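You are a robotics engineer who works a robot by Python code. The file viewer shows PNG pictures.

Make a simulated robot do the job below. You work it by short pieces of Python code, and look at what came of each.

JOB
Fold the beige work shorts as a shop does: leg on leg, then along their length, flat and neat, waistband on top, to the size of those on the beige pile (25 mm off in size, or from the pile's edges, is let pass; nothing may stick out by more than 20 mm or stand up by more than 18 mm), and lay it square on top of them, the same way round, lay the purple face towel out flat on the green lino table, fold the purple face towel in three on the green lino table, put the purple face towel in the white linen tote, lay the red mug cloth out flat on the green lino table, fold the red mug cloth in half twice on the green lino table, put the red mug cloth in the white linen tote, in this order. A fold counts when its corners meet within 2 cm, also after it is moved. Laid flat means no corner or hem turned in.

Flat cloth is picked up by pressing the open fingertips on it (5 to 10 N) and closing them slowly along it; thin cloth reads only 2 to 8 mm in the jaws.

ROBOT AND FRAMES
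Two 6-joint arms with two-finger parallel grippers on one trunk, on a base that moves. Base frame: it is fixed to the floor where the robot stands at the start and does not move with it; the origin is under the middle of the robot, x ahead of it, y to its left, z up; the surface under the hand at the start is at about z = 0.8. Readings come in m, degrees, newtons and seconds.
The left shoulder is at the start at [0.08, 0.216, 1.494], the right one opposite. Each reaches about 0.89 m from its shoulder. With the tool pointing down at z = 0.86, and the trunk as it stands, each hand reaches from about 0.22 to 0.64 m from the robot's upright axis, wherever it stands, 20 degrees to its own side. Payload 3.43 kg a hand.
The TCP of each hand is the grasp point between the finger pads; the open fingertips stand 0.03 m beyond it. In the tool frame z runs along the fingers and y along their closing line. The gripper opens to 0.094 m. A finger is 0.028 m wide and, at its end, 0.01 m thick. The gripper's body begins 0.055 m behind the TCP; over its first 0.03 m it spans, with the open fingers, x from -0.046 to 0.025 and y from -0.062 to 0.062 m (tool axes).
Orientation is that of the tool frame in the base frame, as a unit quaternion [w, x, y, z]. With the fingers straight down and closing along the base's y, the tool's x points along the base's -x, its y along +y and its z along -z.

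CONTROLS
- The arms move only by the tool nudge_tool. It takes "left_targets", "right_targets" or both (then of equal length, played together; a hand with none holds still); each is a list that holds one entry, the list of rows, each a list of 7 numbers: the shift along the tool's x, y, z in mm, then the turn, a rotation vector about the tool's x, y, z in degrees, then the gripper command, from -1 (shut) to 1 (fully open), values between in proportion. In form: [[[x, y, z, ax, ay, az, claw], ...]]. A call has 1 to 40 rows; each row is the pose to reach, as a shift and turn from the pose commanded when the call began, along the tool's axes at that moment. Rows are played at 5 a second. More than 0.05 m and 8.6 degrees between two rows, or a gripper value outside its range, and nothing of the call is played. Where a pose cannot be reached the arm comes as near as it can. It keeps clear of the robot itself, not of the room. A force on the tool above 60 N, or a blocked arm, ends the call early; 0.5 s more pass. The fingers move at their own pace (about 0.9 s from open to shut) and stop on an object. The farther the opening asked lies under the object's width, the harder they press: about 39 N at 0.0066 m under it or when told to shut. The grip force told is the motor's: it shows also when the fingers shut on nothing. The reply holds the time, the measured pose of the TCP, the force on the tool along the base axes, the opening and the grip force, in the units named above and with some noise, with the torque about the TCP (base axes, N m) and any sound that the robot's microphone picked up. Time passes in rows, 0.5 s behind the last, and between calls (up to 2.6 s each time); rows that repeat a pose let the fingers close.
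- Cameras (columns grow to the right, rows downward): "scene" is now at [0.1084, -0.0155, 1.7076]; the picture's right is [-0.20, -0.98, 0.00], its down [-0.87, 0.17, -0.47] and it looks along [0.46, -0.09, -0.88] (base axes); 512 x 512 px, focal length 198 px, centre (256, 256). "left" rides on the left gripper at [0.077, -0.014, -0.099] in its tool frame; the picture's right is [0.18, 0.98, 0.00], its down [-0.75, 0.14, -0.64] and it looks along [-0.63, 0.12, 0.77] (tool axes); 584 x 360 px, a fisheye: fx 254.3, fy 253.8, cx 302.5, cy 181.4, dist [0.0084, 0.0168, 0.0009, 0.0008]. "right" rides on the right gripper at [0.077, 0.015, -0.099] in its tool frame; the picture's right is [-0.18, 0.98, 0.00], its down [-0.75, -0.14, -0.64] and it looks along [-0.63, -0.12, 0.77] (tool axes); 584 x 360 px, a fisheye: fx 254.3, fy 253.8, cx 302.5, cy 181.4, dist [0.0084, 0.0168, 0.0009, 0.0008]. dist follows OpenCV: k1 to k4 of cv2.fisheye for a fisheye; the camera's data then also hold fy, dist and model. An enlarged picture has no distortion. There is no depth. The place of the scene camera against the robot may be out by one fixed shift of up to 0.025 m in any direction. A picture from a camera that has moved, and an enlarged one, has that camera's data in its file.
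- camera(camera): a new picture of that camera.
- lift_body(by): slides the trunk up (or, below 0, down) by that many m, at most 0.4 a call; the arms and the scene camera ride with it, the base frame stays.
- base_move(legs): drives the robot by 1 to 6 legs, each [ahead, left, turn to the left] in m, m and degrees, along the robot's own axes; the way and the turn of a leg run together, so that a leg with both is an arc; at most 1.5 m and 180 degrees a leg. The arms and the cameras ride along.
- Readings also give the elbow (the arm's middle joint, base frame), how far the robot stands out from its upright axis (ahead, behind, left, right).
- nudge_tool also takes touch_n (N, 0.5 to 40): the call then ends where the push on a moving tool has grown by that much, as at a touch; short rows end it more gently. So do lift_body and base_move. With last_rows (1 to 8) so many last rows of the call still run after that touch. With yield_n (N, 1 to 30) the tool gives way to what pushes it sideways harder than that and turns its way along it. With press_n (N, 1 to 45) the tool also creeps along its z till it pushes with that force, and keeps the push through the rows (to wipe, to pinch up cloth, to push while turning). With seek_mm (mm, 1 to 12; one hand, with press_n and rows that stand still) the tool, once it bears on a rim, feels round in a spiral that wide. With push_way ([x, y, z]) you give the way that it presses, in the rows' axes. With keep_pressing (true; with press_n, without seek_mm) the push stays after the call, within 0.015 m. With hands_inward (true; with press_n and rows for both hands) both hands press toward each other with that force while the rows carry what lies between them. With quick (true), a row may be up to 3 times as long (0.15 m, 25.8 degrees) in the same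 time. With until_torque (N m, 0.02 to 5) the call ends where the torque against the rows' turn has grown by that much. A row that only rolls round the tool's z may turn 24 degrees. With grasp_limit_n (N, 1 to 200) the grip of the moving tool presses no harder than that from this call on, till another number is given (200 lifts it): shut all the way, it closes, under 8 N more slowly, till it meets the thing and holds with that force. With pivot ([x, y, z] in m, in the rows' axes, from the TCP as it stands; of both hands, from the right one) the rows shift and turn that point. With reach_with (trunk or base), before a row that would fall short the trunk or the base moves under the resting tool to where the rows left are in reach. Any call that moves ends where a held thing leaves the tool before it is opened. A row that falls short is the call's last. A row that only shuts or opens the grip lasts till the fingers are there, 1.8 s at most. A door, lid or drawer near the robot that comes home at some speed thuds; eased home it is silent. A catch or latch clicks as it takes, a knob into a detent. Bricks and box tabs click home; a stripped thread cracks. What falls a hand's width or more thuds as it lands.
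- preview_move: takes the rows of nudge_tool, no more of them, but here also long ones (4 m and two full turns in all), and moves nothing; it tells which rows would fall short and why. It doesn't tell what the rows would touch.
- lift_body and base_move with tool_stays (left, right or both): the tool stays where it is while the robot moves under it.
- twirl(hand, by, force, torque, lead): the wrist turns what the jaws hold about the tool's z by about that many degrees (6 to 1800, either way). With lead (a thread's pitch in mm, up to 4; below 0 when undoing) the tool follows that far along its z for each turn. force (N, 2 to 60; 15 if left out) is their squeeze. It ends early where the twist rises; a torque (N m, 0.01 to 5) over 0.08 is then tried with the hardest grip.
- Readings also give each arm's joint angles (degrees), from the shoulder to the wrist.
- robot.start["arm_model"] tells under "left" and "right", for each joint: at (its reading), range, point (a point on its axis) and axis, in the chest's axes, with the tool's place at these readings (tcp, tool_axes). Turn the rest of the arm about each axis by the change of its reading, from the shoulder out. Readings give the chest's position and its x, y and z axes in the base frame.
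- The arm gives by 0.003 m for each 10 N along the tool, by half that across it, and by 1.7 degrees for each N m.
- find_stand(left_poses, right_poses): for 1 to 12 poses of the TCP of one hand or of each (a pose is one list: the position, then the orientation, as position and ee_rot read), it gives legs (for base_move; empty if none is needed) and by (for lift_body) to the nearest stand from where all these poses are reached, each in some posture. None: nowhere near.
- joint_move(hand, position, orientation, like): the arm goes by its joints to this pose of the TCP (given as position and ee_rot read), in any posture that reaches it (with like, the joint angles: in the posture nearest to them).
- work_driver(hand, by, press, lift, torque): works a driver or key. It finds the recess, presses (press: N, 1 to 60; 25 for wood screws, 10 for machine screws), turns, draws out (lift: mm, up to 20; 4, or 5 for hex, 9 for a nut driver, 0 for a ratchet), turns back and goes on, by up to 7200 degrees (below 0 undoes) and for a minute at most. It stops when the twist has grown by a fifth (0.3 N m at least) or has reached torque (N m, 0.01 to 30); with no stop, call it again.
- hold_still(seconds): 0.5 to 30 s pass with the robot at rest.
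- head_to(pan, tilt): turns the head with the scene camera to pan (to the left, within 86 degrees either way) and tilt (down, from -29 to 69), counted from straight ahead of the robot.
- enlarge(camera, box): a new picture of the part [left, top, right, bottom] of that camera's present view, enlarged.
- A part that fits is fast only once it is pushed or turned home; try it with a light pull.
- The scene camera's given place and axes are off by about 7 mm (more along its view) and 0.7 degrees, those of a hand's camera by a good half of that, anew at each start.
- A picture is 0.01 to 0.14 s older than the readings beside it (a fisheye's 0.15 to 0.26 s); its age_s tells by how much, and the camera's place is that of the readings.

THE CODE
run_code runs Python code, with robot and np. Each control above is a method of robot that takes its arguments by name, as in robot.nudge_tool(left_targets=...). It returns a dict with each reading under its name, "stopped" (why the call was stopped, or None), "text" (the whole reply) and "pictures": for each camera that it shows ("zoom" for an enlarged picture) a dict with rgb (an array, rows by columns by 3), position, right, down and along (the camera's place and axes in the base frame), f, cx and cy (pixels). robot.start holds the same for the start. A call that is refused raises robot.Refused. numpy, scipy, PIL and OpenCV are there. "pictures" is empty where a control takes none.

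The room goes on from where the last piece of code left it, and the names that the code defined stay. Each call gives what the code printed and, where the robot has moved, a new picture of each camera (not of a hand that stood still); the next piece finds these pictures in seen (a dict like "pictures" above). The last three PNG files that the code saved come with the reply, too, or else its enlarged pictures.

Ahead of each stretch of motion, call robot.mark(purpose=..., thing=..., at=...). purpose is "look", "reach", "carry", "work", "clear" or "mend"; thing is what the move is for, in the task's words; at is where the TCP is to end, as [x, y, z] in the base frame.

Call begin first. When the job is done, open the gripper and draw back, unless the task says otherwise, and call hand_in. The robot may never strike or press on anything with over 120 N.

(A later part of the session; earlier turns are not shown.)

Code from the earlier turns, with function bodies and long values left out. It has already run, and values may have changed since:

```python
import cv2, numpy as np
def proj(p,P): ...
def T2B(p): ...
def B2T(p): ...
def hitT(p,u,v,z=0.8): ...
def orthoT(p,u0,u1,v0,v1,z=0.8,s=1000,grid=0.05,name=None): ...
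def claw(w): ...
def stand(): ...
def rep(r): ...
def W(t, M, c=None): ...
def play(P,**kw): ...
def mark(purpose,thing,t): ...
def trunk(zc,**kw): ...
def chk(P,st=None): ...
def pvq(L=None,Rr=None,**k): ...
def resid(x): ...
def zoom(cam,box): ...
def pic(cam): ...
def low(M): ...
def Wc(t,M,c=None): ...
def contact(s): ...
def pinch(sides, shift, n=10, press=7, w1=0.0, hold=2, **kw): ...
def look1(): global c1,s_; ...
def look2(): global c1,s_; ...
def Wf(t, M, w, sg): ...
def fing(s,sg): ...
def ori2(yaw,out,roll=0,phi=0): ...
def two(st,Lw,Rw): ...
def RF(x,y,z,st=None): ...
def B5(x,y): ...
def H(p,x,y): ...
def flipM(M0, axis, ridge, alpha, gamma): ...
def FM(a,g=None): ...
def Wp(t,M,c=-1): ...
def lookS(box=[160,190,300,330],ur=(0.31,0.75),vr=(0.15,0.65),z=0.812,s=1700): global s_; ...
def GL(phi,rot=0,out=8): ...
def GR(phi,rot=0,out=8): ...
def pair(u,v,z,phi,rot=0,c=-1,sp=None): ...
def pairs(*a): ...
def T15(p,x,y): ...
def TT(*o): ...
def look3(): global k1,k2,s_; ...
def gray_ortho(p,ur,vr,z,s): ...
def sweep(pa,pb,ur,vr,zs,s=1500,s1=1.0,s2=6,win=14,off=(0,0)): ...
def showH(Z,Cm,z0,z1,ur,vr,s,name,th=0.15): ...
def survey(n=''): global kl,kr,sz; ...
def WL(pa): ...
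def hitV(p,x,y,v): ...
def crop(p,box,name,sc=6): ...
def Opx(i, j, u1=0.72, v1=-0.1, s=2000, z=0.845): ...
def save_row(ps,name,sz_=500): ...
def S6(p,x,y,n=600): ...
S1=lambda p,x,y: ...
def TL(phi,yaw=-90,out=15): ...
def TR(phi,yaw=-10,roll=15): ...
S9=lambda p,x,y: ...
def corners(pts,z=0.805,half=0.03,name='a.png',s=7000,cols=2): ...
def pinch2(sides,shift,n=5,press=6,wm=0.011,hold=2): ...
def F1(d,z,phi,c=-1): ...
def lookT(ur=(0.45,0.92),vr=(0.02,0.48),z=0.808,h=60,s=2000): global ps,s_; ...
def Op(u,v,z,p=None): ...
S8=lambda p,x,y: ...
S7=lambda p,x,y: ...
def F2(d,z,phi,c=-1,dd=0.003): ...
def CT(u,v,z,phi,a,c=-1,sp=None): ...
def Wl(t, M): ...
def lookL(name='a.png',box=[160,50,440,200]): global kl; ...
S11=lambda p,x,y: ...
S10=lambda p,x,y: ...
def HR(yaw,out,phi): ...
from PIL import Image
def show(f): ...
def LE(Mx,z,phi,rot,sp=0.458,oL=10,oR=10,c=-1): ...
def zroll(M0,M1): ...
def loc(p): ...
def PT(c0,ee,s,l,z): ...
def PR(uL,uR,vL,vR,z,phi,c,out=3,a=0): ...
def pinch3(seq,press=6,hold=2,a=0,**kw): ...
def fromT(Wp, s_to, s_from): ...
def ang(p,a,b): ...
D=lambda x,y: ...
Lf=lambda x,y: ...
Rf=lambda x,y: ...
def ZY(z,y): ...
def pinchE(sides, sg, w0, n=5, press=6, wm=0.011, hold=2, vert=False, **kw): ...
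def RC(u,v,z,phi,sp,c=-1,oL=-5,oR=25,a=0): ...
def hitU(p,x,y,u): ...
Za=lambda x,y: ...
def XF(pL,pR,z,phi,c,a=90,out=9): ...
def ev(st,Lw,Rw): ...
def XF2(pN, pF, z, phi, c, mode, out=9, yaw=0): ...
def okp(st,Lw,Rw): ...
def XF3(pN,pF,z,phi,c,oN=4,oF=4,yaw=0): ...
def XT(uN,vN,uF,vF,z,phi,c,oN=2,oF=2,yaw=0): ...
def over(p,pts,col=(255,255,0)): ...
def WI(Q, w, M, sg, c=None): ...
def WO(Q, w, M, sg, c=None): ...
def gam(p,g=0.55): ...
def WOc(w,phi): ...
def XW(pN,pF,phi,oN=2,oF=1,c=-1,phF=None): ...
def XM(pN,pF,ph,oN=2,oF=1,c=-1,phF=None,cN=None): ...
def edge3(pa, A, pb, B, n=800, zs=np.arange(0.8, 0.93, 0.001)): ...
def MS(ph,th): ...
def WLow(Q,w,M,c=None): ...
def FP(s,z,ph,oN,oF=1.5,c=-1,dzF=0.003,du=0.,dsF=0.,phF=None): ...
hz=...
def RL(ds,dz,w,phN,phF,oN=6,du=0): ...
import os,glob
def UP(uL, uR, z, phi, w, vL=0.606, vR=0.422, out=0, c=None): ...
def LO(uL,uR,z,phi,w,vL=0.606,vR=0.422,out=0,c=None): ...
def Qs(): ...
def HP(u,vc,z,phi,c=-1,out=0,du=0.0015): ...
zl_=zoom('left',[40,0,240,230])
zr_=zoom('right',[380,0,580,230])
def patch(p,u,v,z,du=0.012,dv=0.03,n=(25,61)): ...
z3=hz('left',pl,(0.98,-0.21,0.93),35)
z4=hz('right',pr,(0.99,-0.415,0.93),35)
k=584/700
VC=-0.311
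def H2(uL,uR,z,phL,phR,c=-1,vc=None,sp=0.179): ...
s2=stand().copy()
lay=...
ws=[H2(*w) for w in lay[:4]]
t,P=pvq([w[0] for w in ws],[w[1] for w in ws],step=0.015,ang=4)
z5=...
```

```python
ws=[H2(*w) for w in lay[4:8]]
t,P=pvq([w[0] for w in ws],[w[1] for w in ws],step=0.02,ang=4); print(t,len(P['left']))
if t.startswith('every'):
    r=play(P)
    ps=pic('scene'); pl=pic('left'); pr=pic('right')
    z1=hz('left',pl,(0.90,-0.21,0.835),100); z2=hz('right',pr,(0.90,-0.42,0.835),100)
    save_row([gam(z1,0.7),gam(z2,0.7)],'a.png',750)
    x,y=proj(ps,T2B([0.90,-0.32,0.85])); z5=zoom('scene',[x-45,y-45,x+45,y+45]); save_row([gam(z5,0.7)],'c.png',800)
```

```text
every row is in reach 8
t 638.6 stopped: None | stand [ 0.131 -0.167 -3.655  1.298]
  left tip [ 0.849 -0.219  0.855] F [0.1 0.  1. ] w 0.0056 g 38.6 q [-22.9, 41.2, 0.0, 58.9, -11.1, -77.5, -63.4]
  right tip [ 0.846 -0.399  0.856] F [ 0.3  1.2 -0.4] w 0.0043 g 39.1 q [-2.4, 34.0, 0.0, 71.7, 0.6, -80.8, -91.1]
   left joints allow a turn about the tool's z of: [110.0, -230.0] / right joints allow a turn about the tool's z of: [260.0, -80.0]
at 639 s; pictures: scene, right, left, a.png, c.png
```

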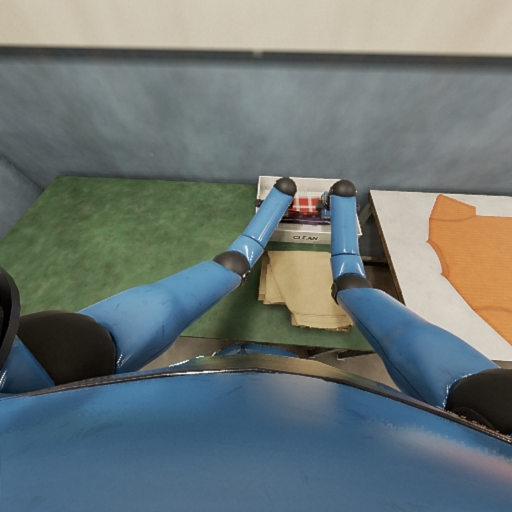

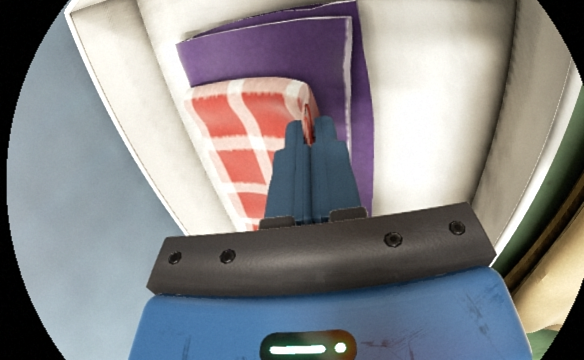

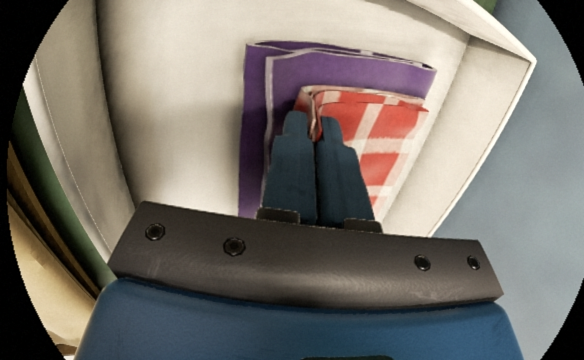

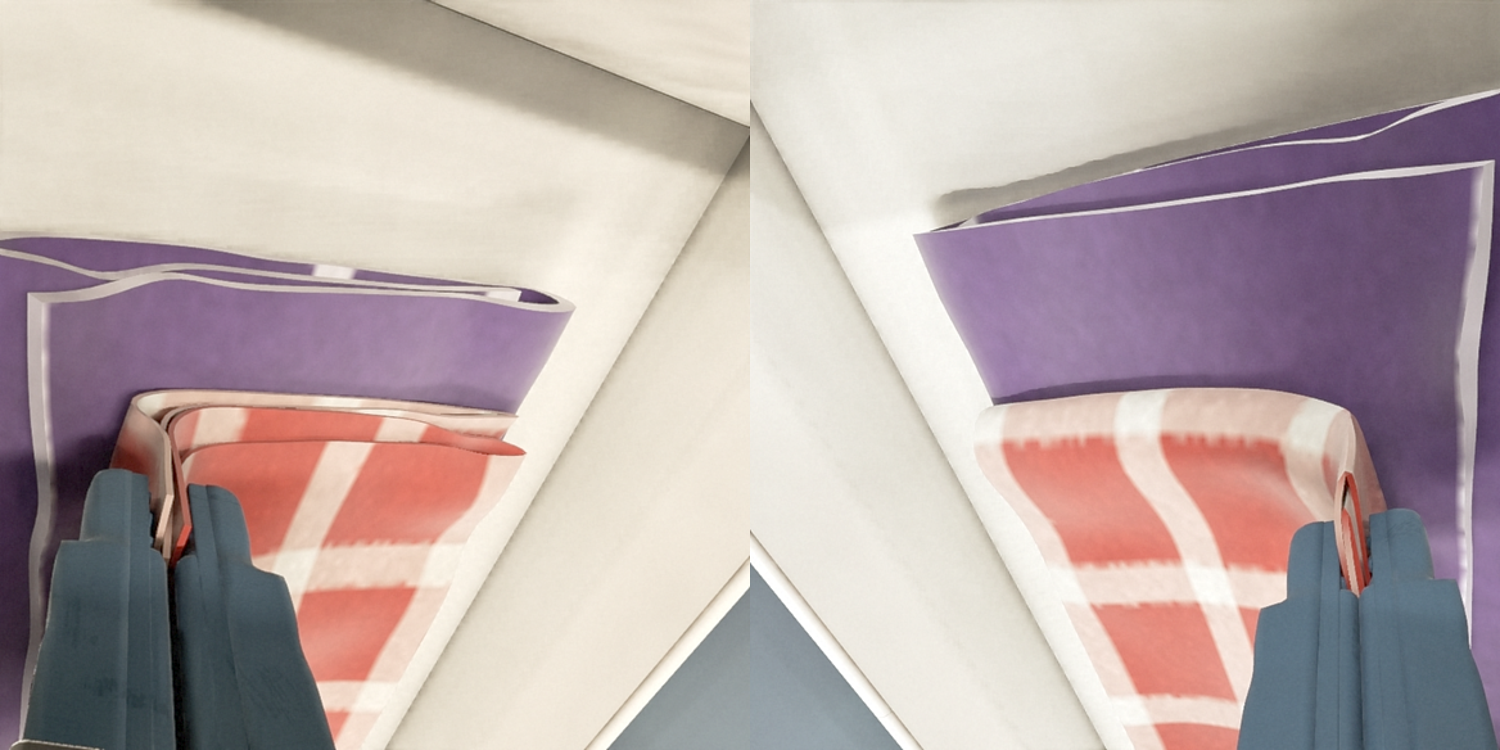

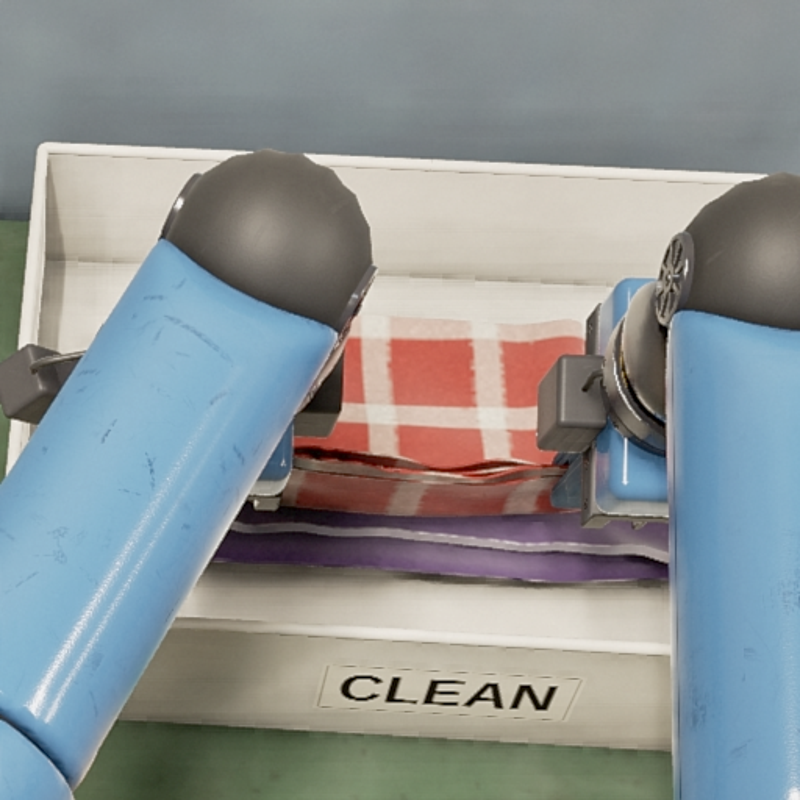

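```python
k=584/750
print(B2T(pl['position']),B2T(pr['position']))
for nm,v,pts in (('B',-0.197,[(170,497),(166,440),(150,412),(135,398),(165,390),(250,390),(350,397),(450,408),(518,415)]),('C',-0.199,[(188,530),(178,470),(170,425),(200,408),(300,410)]),('A',-0.210,[(186,462),(215,445),(300,440),(400,442),(470,450),(525,453)])):
    print(nm,[tuple(float(q) for q in (hitV(z1,x*k,y*k,v)[[0,2]]*1000).round(0)) for x,y in pts])
for z in (0.83,0.835,0.84): print(z,hitT(z1,518*k,415*k,z).round(4),hitT(z1,525*k,453*k,z).round(4))
print('hinge',[tuple(float(q) for q in (hitV(z2,(x-750)*k,y*k,-0.426)[[0,2]]*1000).round(0)) for x,y in [(1348,472),(1352,420),(1320,400),(1240,388),(1140,392),(1000,405),(978,415)]])
```

```text
[ 0.783 -0.149  0.961] [ 0.782 -0.477  0.97 ]
B [(838.0, 875.0), (848.0, 855.0), (850.0, 842.0), (850.0, 835.0), (860.0, 830.0), (882.0, 829.0), (910.0, 831.0), (938.0, 837.0), (960.0, 840.0)]
C [(838.0, 882.0), (846.0, 862.0), (855.0, 843.0), (866.0, 834.0), (893.0, 835.0)]
A [(864.0, 837.0), (877.0, 828.0), (904.0, 826.0), (937.0, 828.0), (958.0, 833.0), (979.0, 836.0)]
0.83 [ 0.975 -0.201  0.83 ] [ 0.988 -0.213  0.83 ]
0.835 [ 0.968 -0.199  0.835] [ 0.98  -0.21   0.835]
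0.84 [ 0.961 -0.197  0.84 ] [ 0.972 -0.208  0.84 ]
hinge [(840.0, 864.0), (850.0, 841.0), (863.0, 829.0), (891.0, 819.0), (925.0, 819.0), (975.0, 825.0), (976.0, 832.0)]
at 639 s; pictures: none, as the robot has not moved
```

```python
vL,vR=VC+0.0905,VC-0.0885
ws=[H2(0.839,0.836,0.841,22,22,vc=VC+0.001),UP(0.8425,0.8395,0.845,17,0.02,vL,vR),UP(0.842,0.839,0.847,13,0.036,vL,vR),UP(0.832,0.829,0.847,12,0.036,vL,vR),UP(0.823,0.820,0.849,12,0.036,vL,vR),UP(0.824,0.821,0.875,14,0.036,vL,vR),UP(0.822,0.82,0.93,20,0.05,vL,vR)]
t,P=pvq([w[0] for w in ws],[w[1] for w in ws],step=0.03,ns=[2,2,2,1,1,1,2]); print(t,len(P['left']))
if t.startswith('every'):
    mark('clear','red mug cloth',ws[-1][0][0])
    r=play(P)
    ps=pic('scene'); pl=pic('left'); pr=pic('right')
    z1=hz('left',pl,(0.82,-0.205,0.83),40); z2=hz('right',pr,(0.82,-0.42,0.83),40)
    save_row([gam(z1,0.7),gam(z2,0.7)],'a.png',750)
    z3=hz('left',pl,(0.89,-0.23,0.83),100); z4=hz('right',pr,(0.89,-0.41,0.83),100)
    save_row([gam(z3,0.8),gam(z4,0.8)],'b.png',750)
```

```text
every row is in reach 11
t 641.5 stopped: None | stand [ 0.132 -0.168 -3.66   1.298]
  left tip [ 0.799 -0.218  0.92 ] F [-2.6 -1.1 -0.4] w 0.0505 g 0.1 q [-24.2, 38.7, 0.0, 77.0, -9.3, -97.6, -65.0]
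  right tip [ 0.796 -0.399  0.92 ] F [1.2 1.2 0.7] w 0.0505 g 0.0 q [-2.5, 32.3, 0.0, 88.4, 0.4, -100.4, -91.0]
   left joints allow a turn about the tool's z of: [100.0, -230.0] / right joints allow a turn about the tool's z of: [260.0, -80.0]
at 642 s; pictures: scene, right, left, a.png, b.png
```

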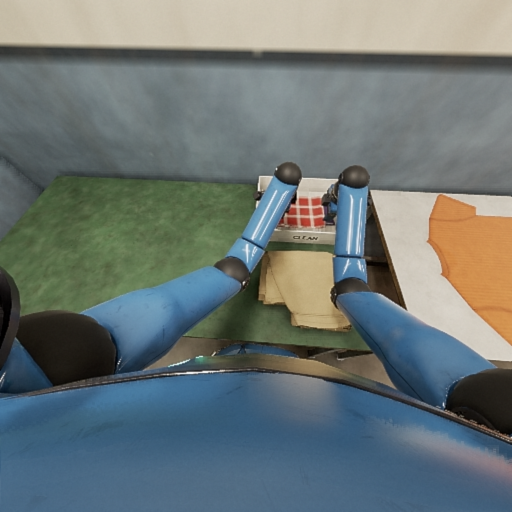

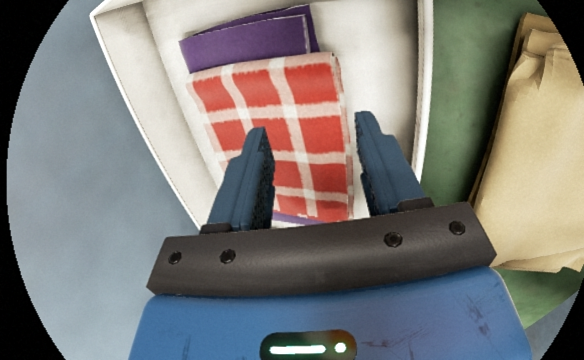

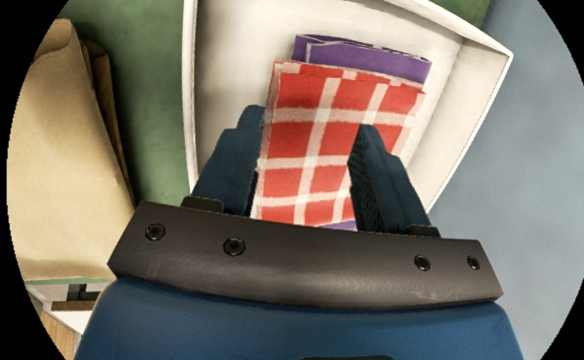

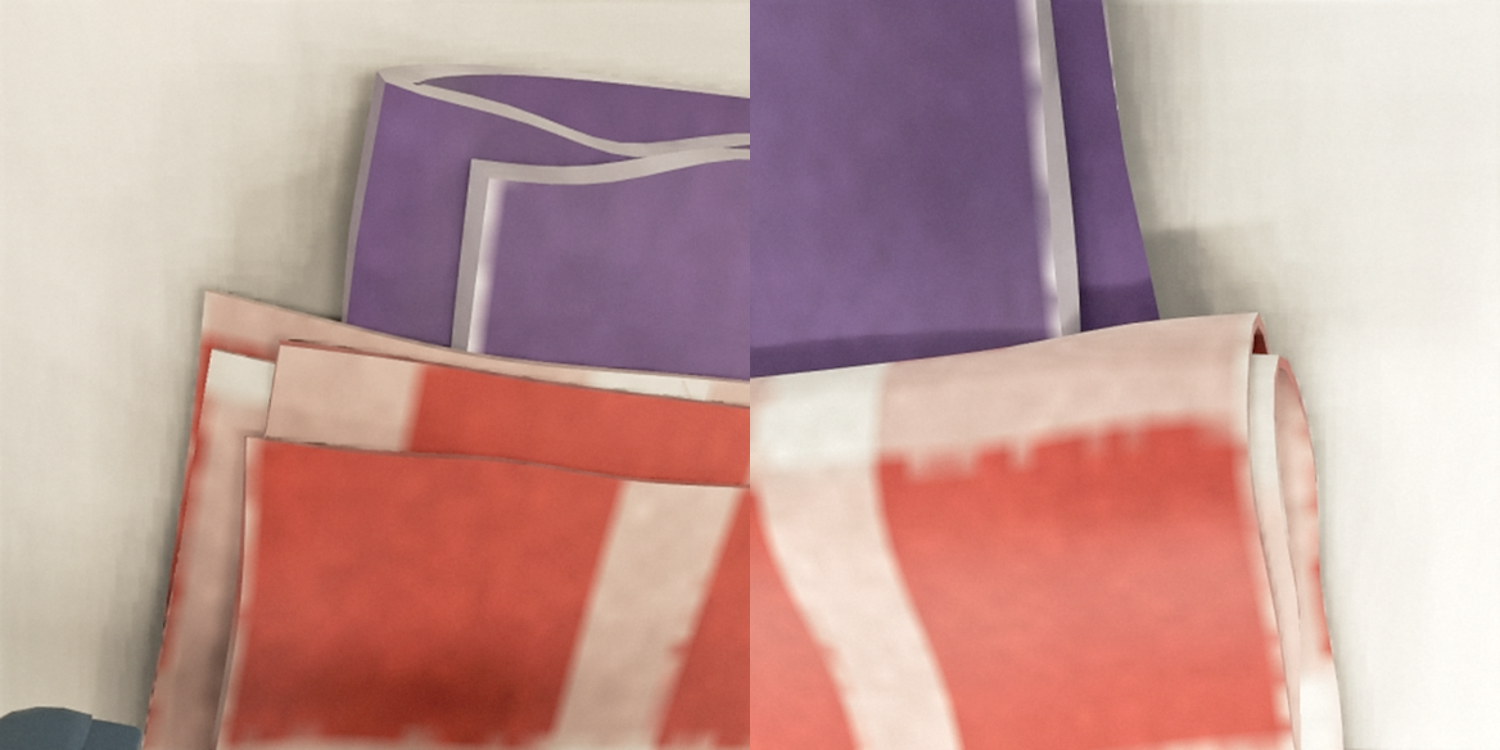

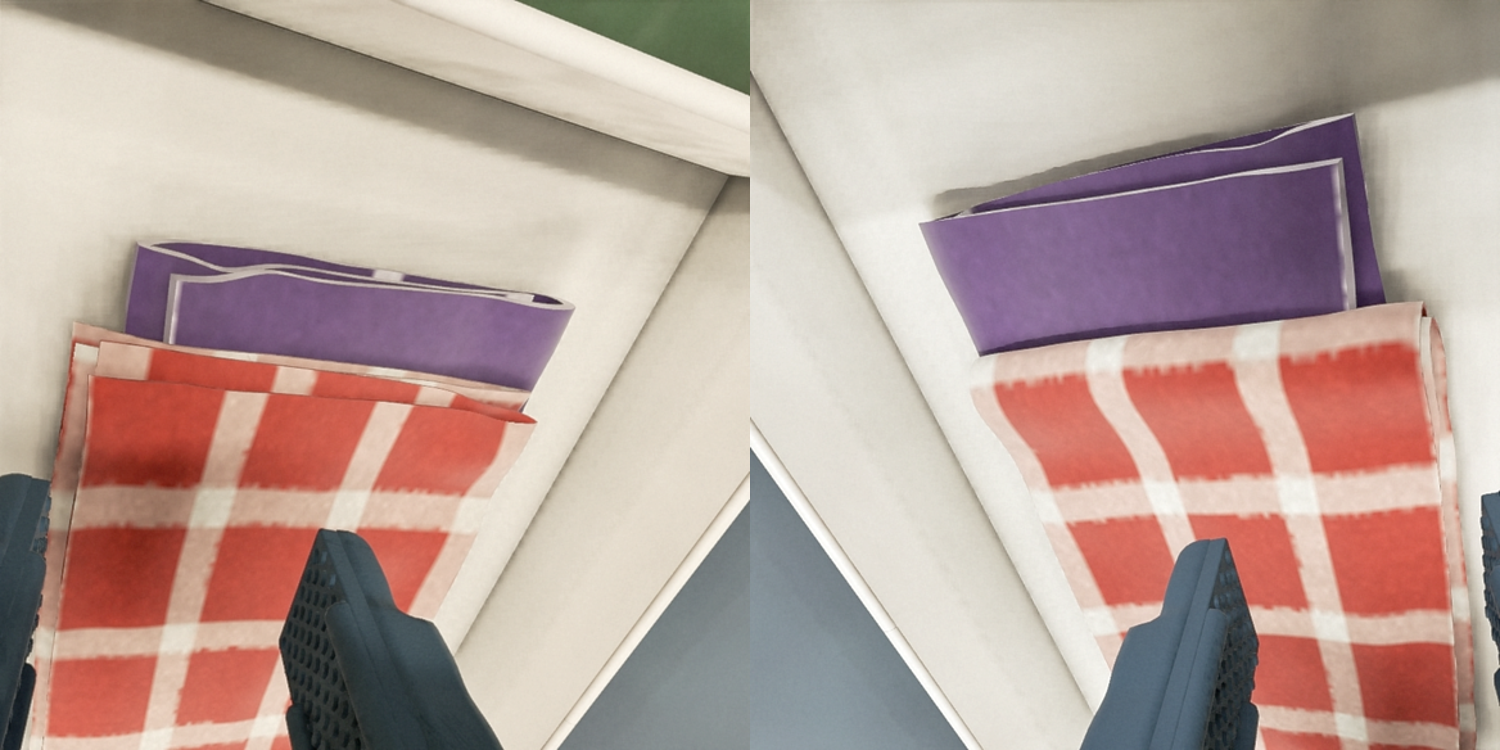

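```python
z5=hz('right',pr,(0.81,-0.205,0.83),20)
x,y=proj(ps,T2B([0.81,-0.205,0.83])); z6=zoom('scene',[x-12,y-12,x+12,y+12])
save_row([gam(z5,0.8),gam(z6,0.8)],'a.png',750)
k=584/750
for nm,(x,y) in dict(B=(205,292),D=(210,350),C=(280,343),A=(246,436)).items():
    print(nm,[hitT(z1,x*k,y*k,z).round(4) for z in (0.822,0.828,0.834)])
print(B2T(pl['position']),B2T(pr['position']))
```

```text
B [array([ 0.801, -0.197,  0.822]), array([ 0.8  , -0.196,  0.828]), array([ 0.798, -0.194,  0.834])]
D [array([ 0.802, -0.202,  0.822]), array([ 0.801, -0.201,  0.828]), array([ 0.799, -0.199,  0.834])]
C [array([ 0.81 , -0.201,  0.822]), array([ 0.808, -0.2  ,  0.828]), array([ 0.806, -0.198,  0.834])]
A [array([ 0.807, -0.211,  0.822]), array([ 0.805, -0.209,  0.828]), array([ 0.804, -0.207,  0.834])]
[ 0.742 -0.149  1.032] [ 0.742 -0.476  1.039]
at 642 s; pictures: a.png
```

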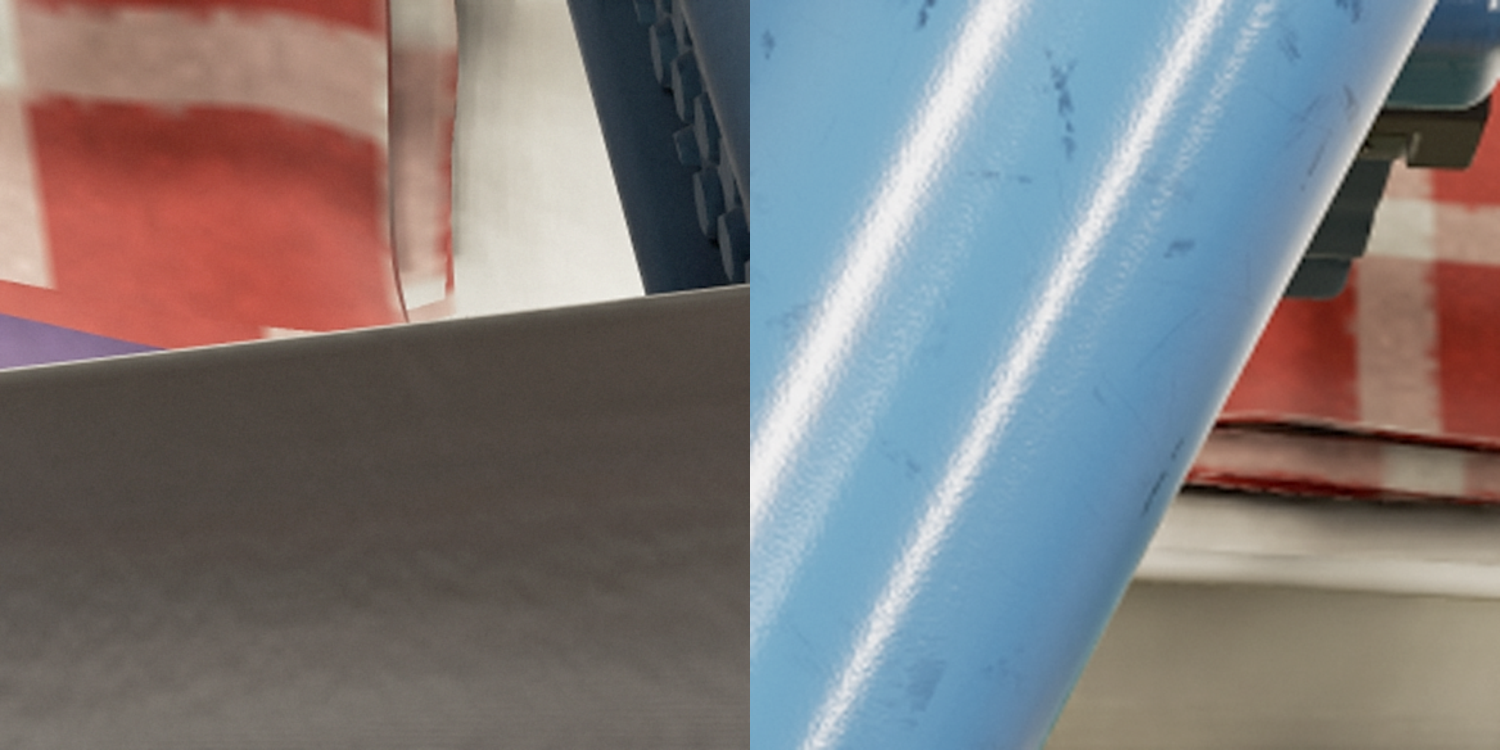

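```python
mark('clear','red mug cloth',(0.63,-0.06,1.09))
r=trunk(1.45)
a=W((0.66,-0.07,1.06),GL(35,0,0),claw(0.08)); b=W((0.64,-0.47,1.06),GR(35,0,0),claw(0.08))
t,P=pvq([a],[b],step=0.035); print(t,len(P['left'])); chk(P)
if t.startswith('every'):
    zA=z1
    r=play(P)
    ps=pic('scene'); pl=pic('left'); pr=pic('right')
    z7=hz('left',pl,(0.805,-0.203,0.826),20); z8=hz('right',pr,(0.805,-0.203,0.826),16)
    x,y=proj(ps,T2B([0.805,-0.203,0.826])); z9=zoom('scene',[x-10,y-10,x+10,y+10])
    save_row([gam(z7,0.8),gam(z8,0.8),gam(z9,0.8)],'a.png',600)
    lookT((0.72,1.06),(-0.56,-0.10),0.828,55,2200)
    os.replace('a.png','b.png'); save_row([gam(z7,0.8),gam(z8,0.8),gam(z9,0.8)],'a.png',600)
```

```text
t 643.9 stopped: None | stand [ 0.132 -0.168 -3.655  1.451]
  left tip [ 0.798 -0.219  1.072] F [-0.6 -0.7 -1.6] w 0.0505 g 0.1 q [-24.3, 38.6, 0.0, 76.9, -9.3, -97.5, -64.9]
  right tip [ 0.796 -0.399  1.072] F [ 1.8  1.9 -0.4] w 0.0505 g 0.1 q [-2.5, 32.3, 0.0, 88.2, 0.4, -100.2, -91.0]
every row is in reach 6
0 [-24.  32.  88. -10. -99. -66.] 0.0 [  -1.   27.   96.    1. -101.  -92.] 0.0 clear 0.116 elb 1.16 1.14
1 [ -23.   26.   97.  -11. -100.  -68.] 0.0 [   1.   22.  104.    2. -100.  -94.] 0.0 clear 0.153 elb 1.14 1.13
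2 [ -22.   20.  105.  -12. -100.  -69.] 0.0 [  3.  16. 110.   3. -99. -95.] 0.0 clear 0.190 elb 1.12 1.11
3 [-20.  14. 113. -12. -99. -71.] 0.0 [  5.  11. 116.   4. -98. -97.] 0.0 clear 0.227 elb 1.11 1.10
4 [-19.   8. 120. -12. -97. -72.] 0.0 [  8.   6. 122.   6. -96. -99.] 0.0 clear 0.262 elb 1.10 1.09
5 [-17.   1. 126. -12. -94. -74.] 0.0 [  11.    1.  126.    9.  -93. -102.] 0.0 clear 0.296 elb 1.09 1.09
t 645.7 stopped: None | stand [ 0.132 -0.168 -3.655  1.451]
  left tip [ 0.66 -0.07  1.06] F [-2.7 -2.  -0.8] w 0.0795 g 0.0 q [-17.0, 1.3, 0.0, 126.1, -11.7, -93.8, -73.8]
  right tip [ 0.64  -0.47   1.061] F [ 1.7  0.8 -0.9] w 0.0799 g 0.1 q [11.4, 1.1, 0.0, 126.6, 8.7, -93.6, -101.8]
   left joints allow a turn about the tool's z of: [90.0, -240.0] / right joints allow a turn about the tool's z of: [270.0, -70.0]
at 646 s; pictures: scene, right, left, b.png, a.png
```

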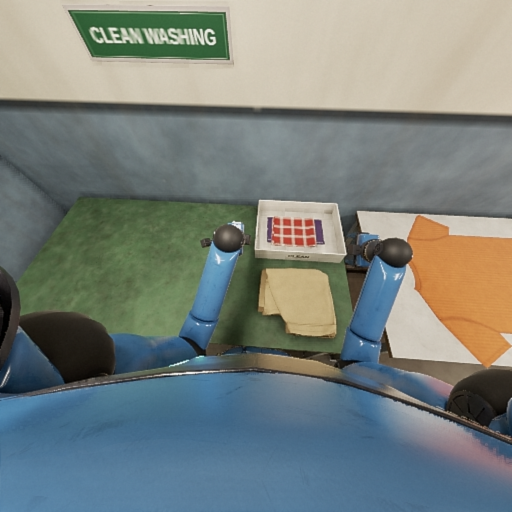

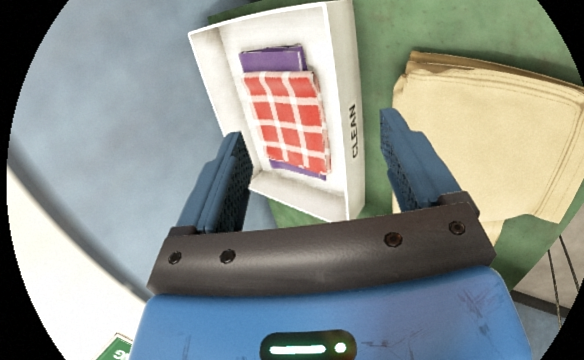

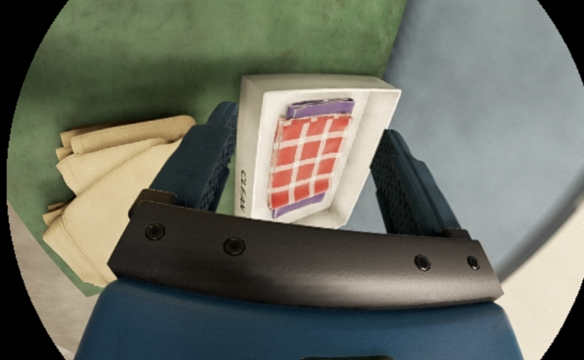

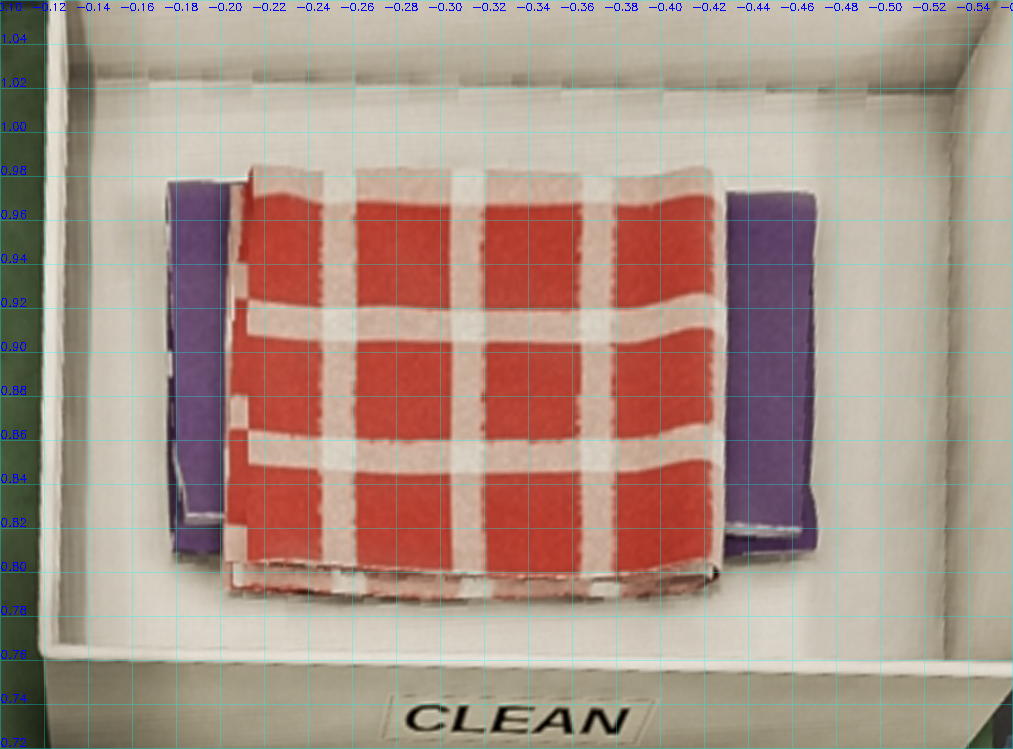

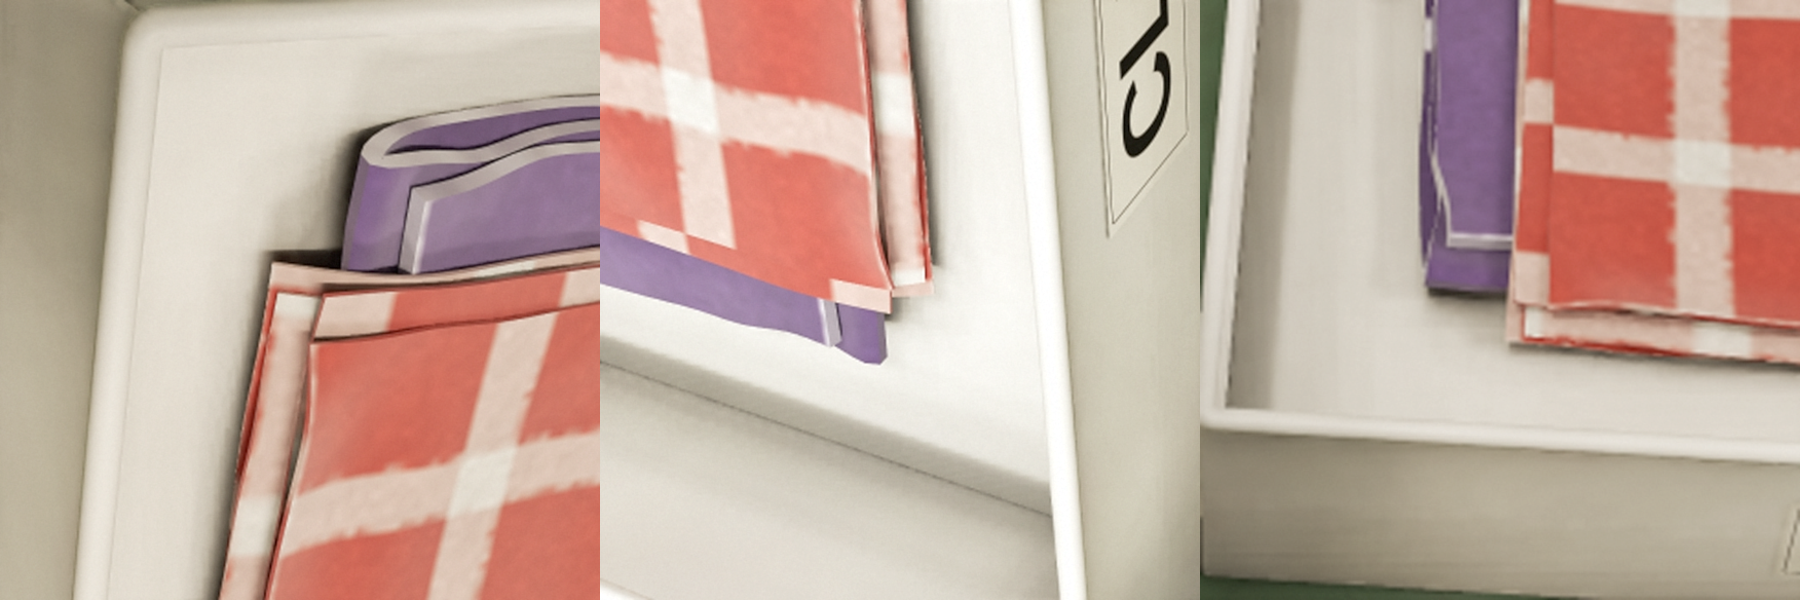

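```python
obs=dict(B=[(205,292),(272,262),(333,294),(308,343)],D=[(210,350),(277,292),(324,281),(325,336)],C=[(280,343),(323,294),(290,312),(314,304)],A=[(246,436),(313,340),(290,290),(350,308)])
C3={}
for nm,o in obs.items():
    p3,e=TT(S6(zA,*o[0],750),S6(z7,*o[1]),S6(z8,*o[2])); C3[nm]=p3; print(nm,p3.round(4),e, TT(S6(zA,*o[0],750),S6(z9,*o[3]))[0].round(4))
import itertools
for a_,b_ in itertools.combinations(C3,2): print(a_,b_,round(1000*np.linalg.norm(C3[a_]-C3[b_]),1),round(1000*np.linalg.norm((C3[a_]-C3[b_])[:2]),1))
x,y=proj(ps,T2B([0.51,-0.31,0.85])); zs=zoom('scene',[x-52,y-52,x+52,y+52])
orthoT(zs,0.31,0.72,-0.52,-0.10,0.85,s=2200,grid=0.02,name='a.png')
za=hz('left',pl,(0.98,-0.195,0.828),20); zb=hz('right',pr,(0.98,-0.455,0.822),20); zc2=hz('right',pr,(0.82,-0.455,0.822),20)
save_row([gam(za,0.8),gam(zb,0.8),gam(zc2,0.8)],'b.png',600)
```

```text
B [ 0.804 -0.198  0.814] [[4.0, -2.3], [0.3, 2.4], [2.3, 0.1]] [ 0.807 -0.202  0.803]
D [ 0.805 -0.204  0.816] [[4.4, -0.8], [0.1, 1.7], [2.4, 0.3]] [ 0.807 -0.207  0.807]
C [ 0.809 -0.2    0.825] [[3.1, -1.4], [1.1, 1.7], [2.4, -0.0]] [ 0.813 -0.203  0.815]
A [ 0.807 -0.209  0.827] [[7.4, -1.6], [-1.1, 2.8], [3.1, 0.5]] [ 0.809 -0.213  0.818]
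B D 5.7 5.4
B C 12.7 5.4
B A 17.0 10.8
D C 11.1 5.9
D A 12.5 5.5
C A 9.4 9.2
at 646 s; pictures: a.png, b.png
```

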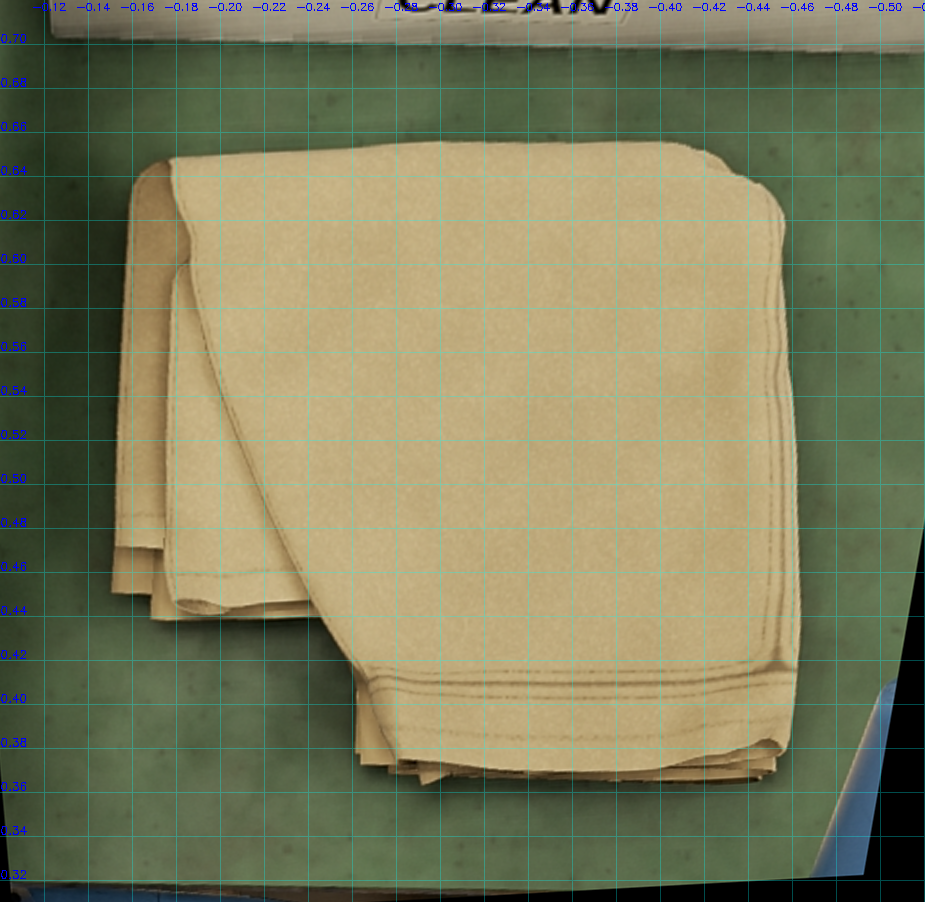

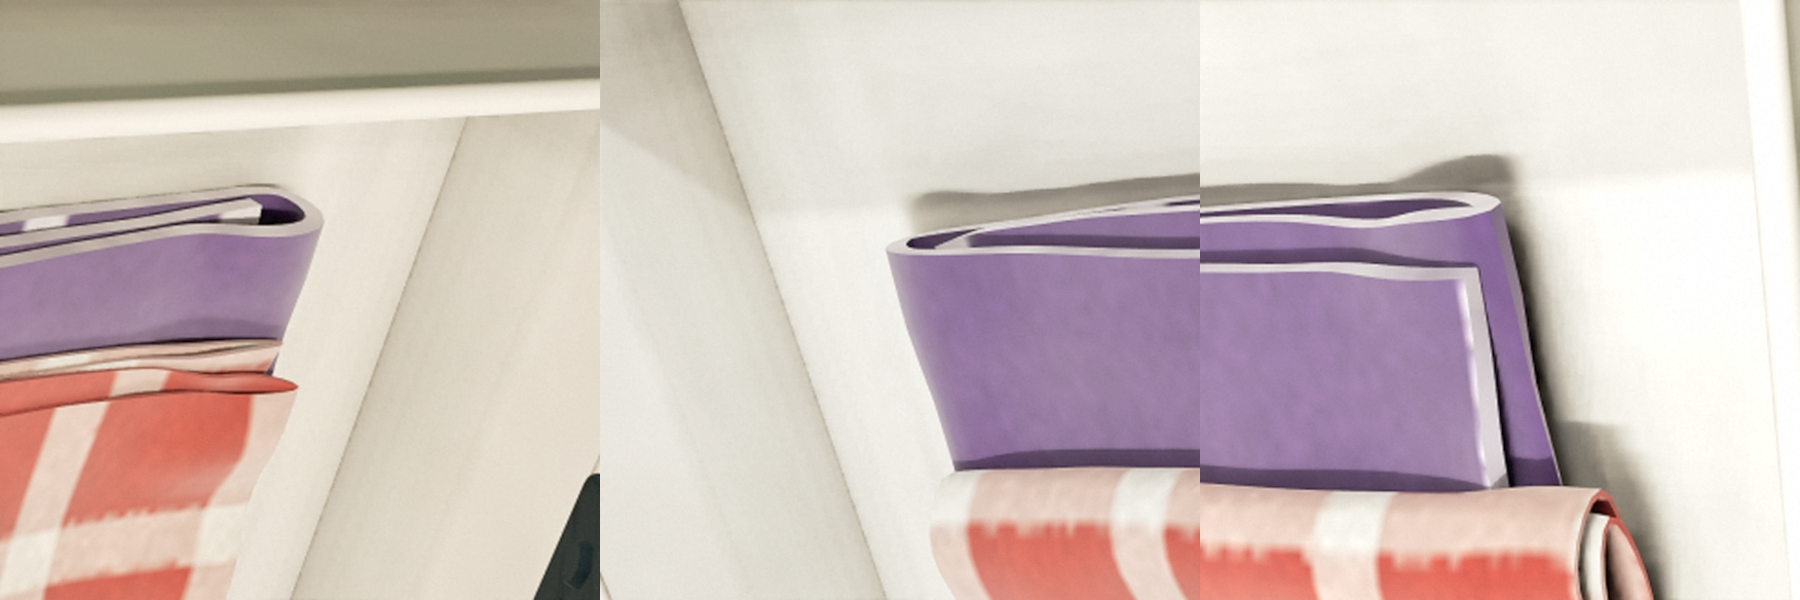

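```python
y1=hz('left',pl,(0.806,-0.203,0.82),9); y2=hz('right',pr,(0.806,-0.203,0.82),8)
x,y=proj(ps,T2B([0.806,-0.205,0.815])); y3=zoom('scene',[x-5,y-5,x+5,y+5])
save_row([gam(y1,0.9),gam(y2,0.9),gam(y3,0.9)],'a.png',600)
im=zA['rgb']; Image.fromarray(im[200:380,130:310]).resize((900,900),Image.BICUBIC).save('b.png')
```

```text
at 646 s; pictures: a.png, b.png
```

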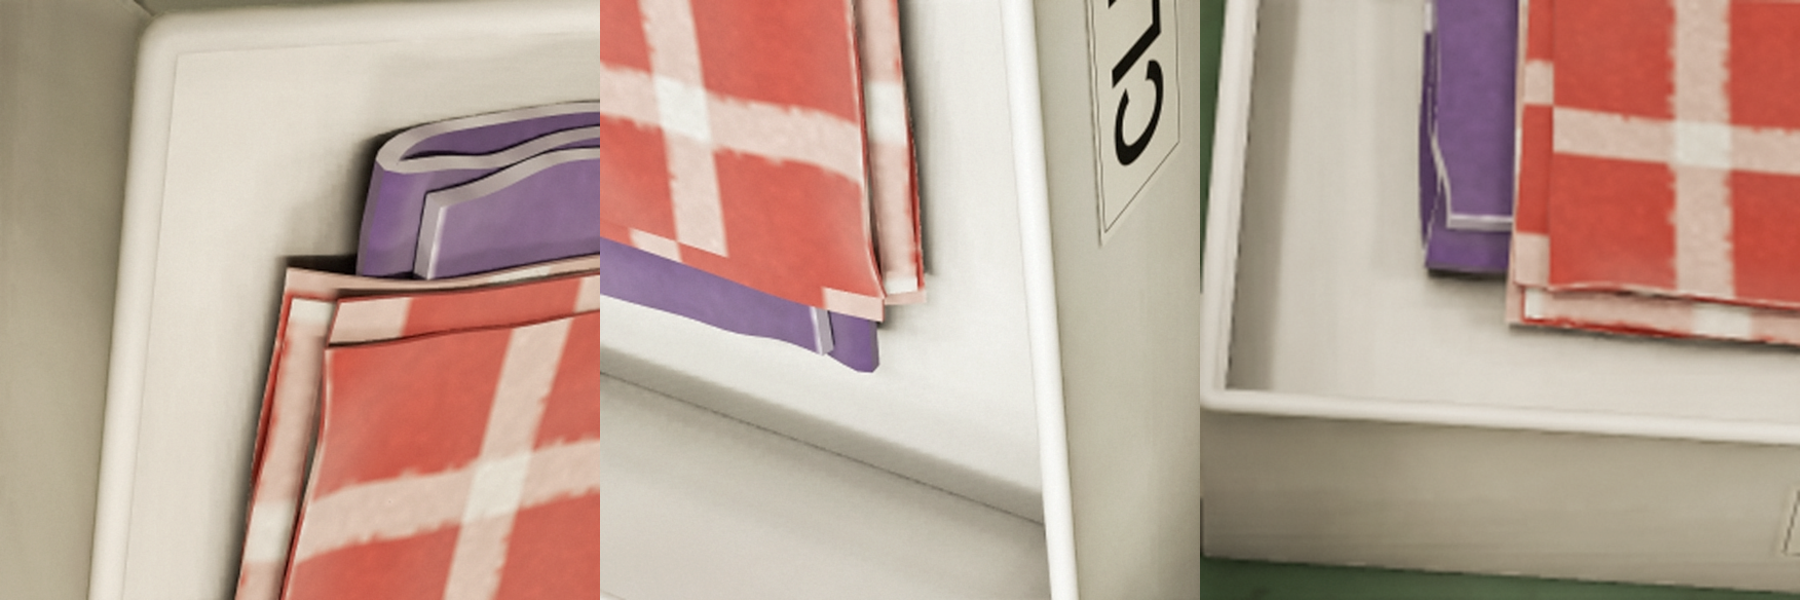

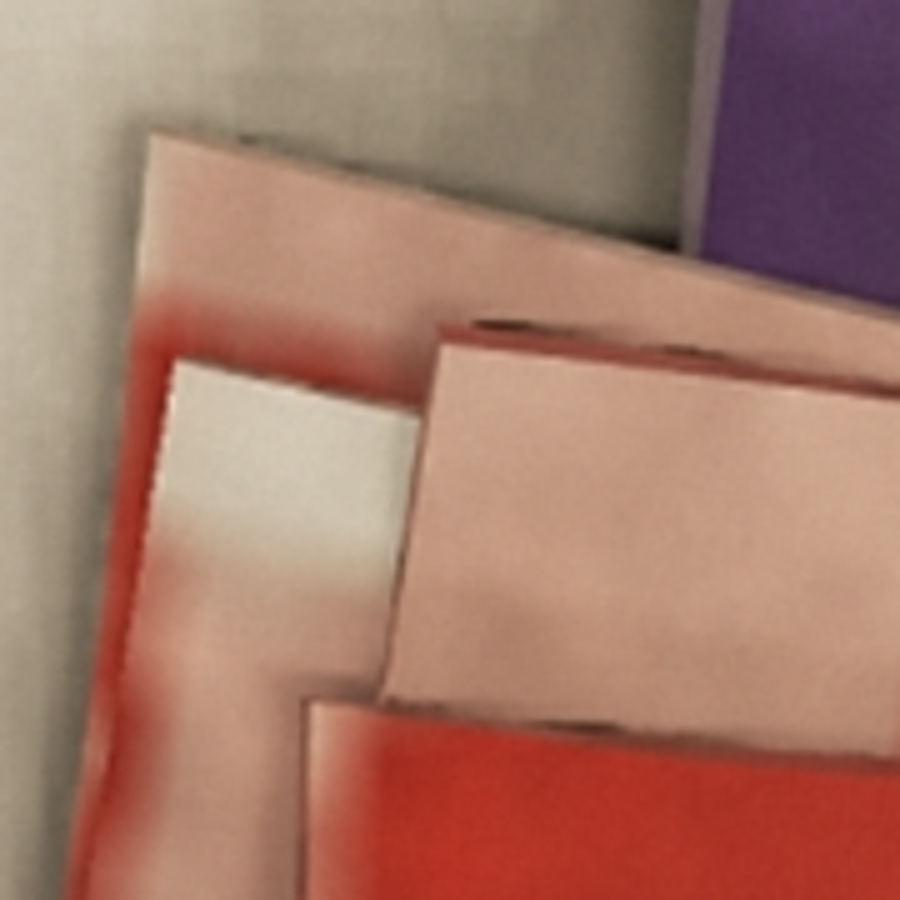

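```python
from scipy.optimize import least_squares
B0=T2B(C3['B'])
views=[(zA,1,(160,226.6),(191.6,340.6)),(y1,584/600,(288,268),(328,348)),(y2,584/600,(327,303),(283,298)),(y3,512/600,(310,322),(351,285))]
def res(d,vs):
    o=[]
    for p,k,b,a in vs:
        dd=np.array(proj(p,B0+T2B(d)))-np.array(proj(p,B0)); sc=np.linalg.norm(B0-p['position'])/p['f']*1000
        o+=list((dd-(np.array(a)-np.array(b))*k)*sc)
    return o
for vs in (views,views[:3],views[:2],views[1:3],[views[0],views[3]]):
    s=least_squares(res,[0,0,0.01],args=(vs,)); print((s.x*1000).round(1),round(np.linalg.norm(s.x)*1000,1),np.round(s.fun,1))
```

```text
[  2.8 -10.6  13.4] 17.3 [ 0.7  0.1  0.1 -0.1  0.2  0.4  0.3  0.8]
[  2.6 -10.7  13.2] 17.2 [ 0.5  0.2 -0.2 -0.   0.4  0.2]
[  1.9 -10.2  14.3] 17.7 [ 0.1 -0.1 -0.1  0.1]
[  3.  -10.8  13.2] 17.3 [ 0.1  0.   0.1 -0. ]
[ 1.3 -9.8 16.6] 19.3 [ 0.2  0.3 -0.3  0.2]
at 646 s; pictures: none, as the robot has not moved
```

```python
r=rep(robot.hold_still(seconds=3))
pl=pic('left'); pr=pic('right')
y4=hz('left',pl,(0.806,-0.203,0.82),9); y5=hz('right',pr,(0.806,-0.203,0.82),8)
save_row([gam(y1,0.9),gam(y4,0.9),gam(y2,0.9),gam(y5,0.9)],'a.png',450)
```

```text
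t 648.7 stopped: None | stand [ 0.131 -0.168 -3.655  1.451]
  left tip [ 0.66  -0.07   1.061] F [-3.1 -1.6  1.3] w 0.0795 g 0.0 q [-17.0, 1.4, 0.0, 126.0, -11.7, -93.9, -73.7]
  right tip [ 0.639 -0.47   1.061] F [1.  1.1 0.8] w 0.0799 g 0.1 q [11.3, 1.2, 0.0, 126.5, 8.6, -93.7, -101.8]
at 649 s; pictures: scene, a.png
```

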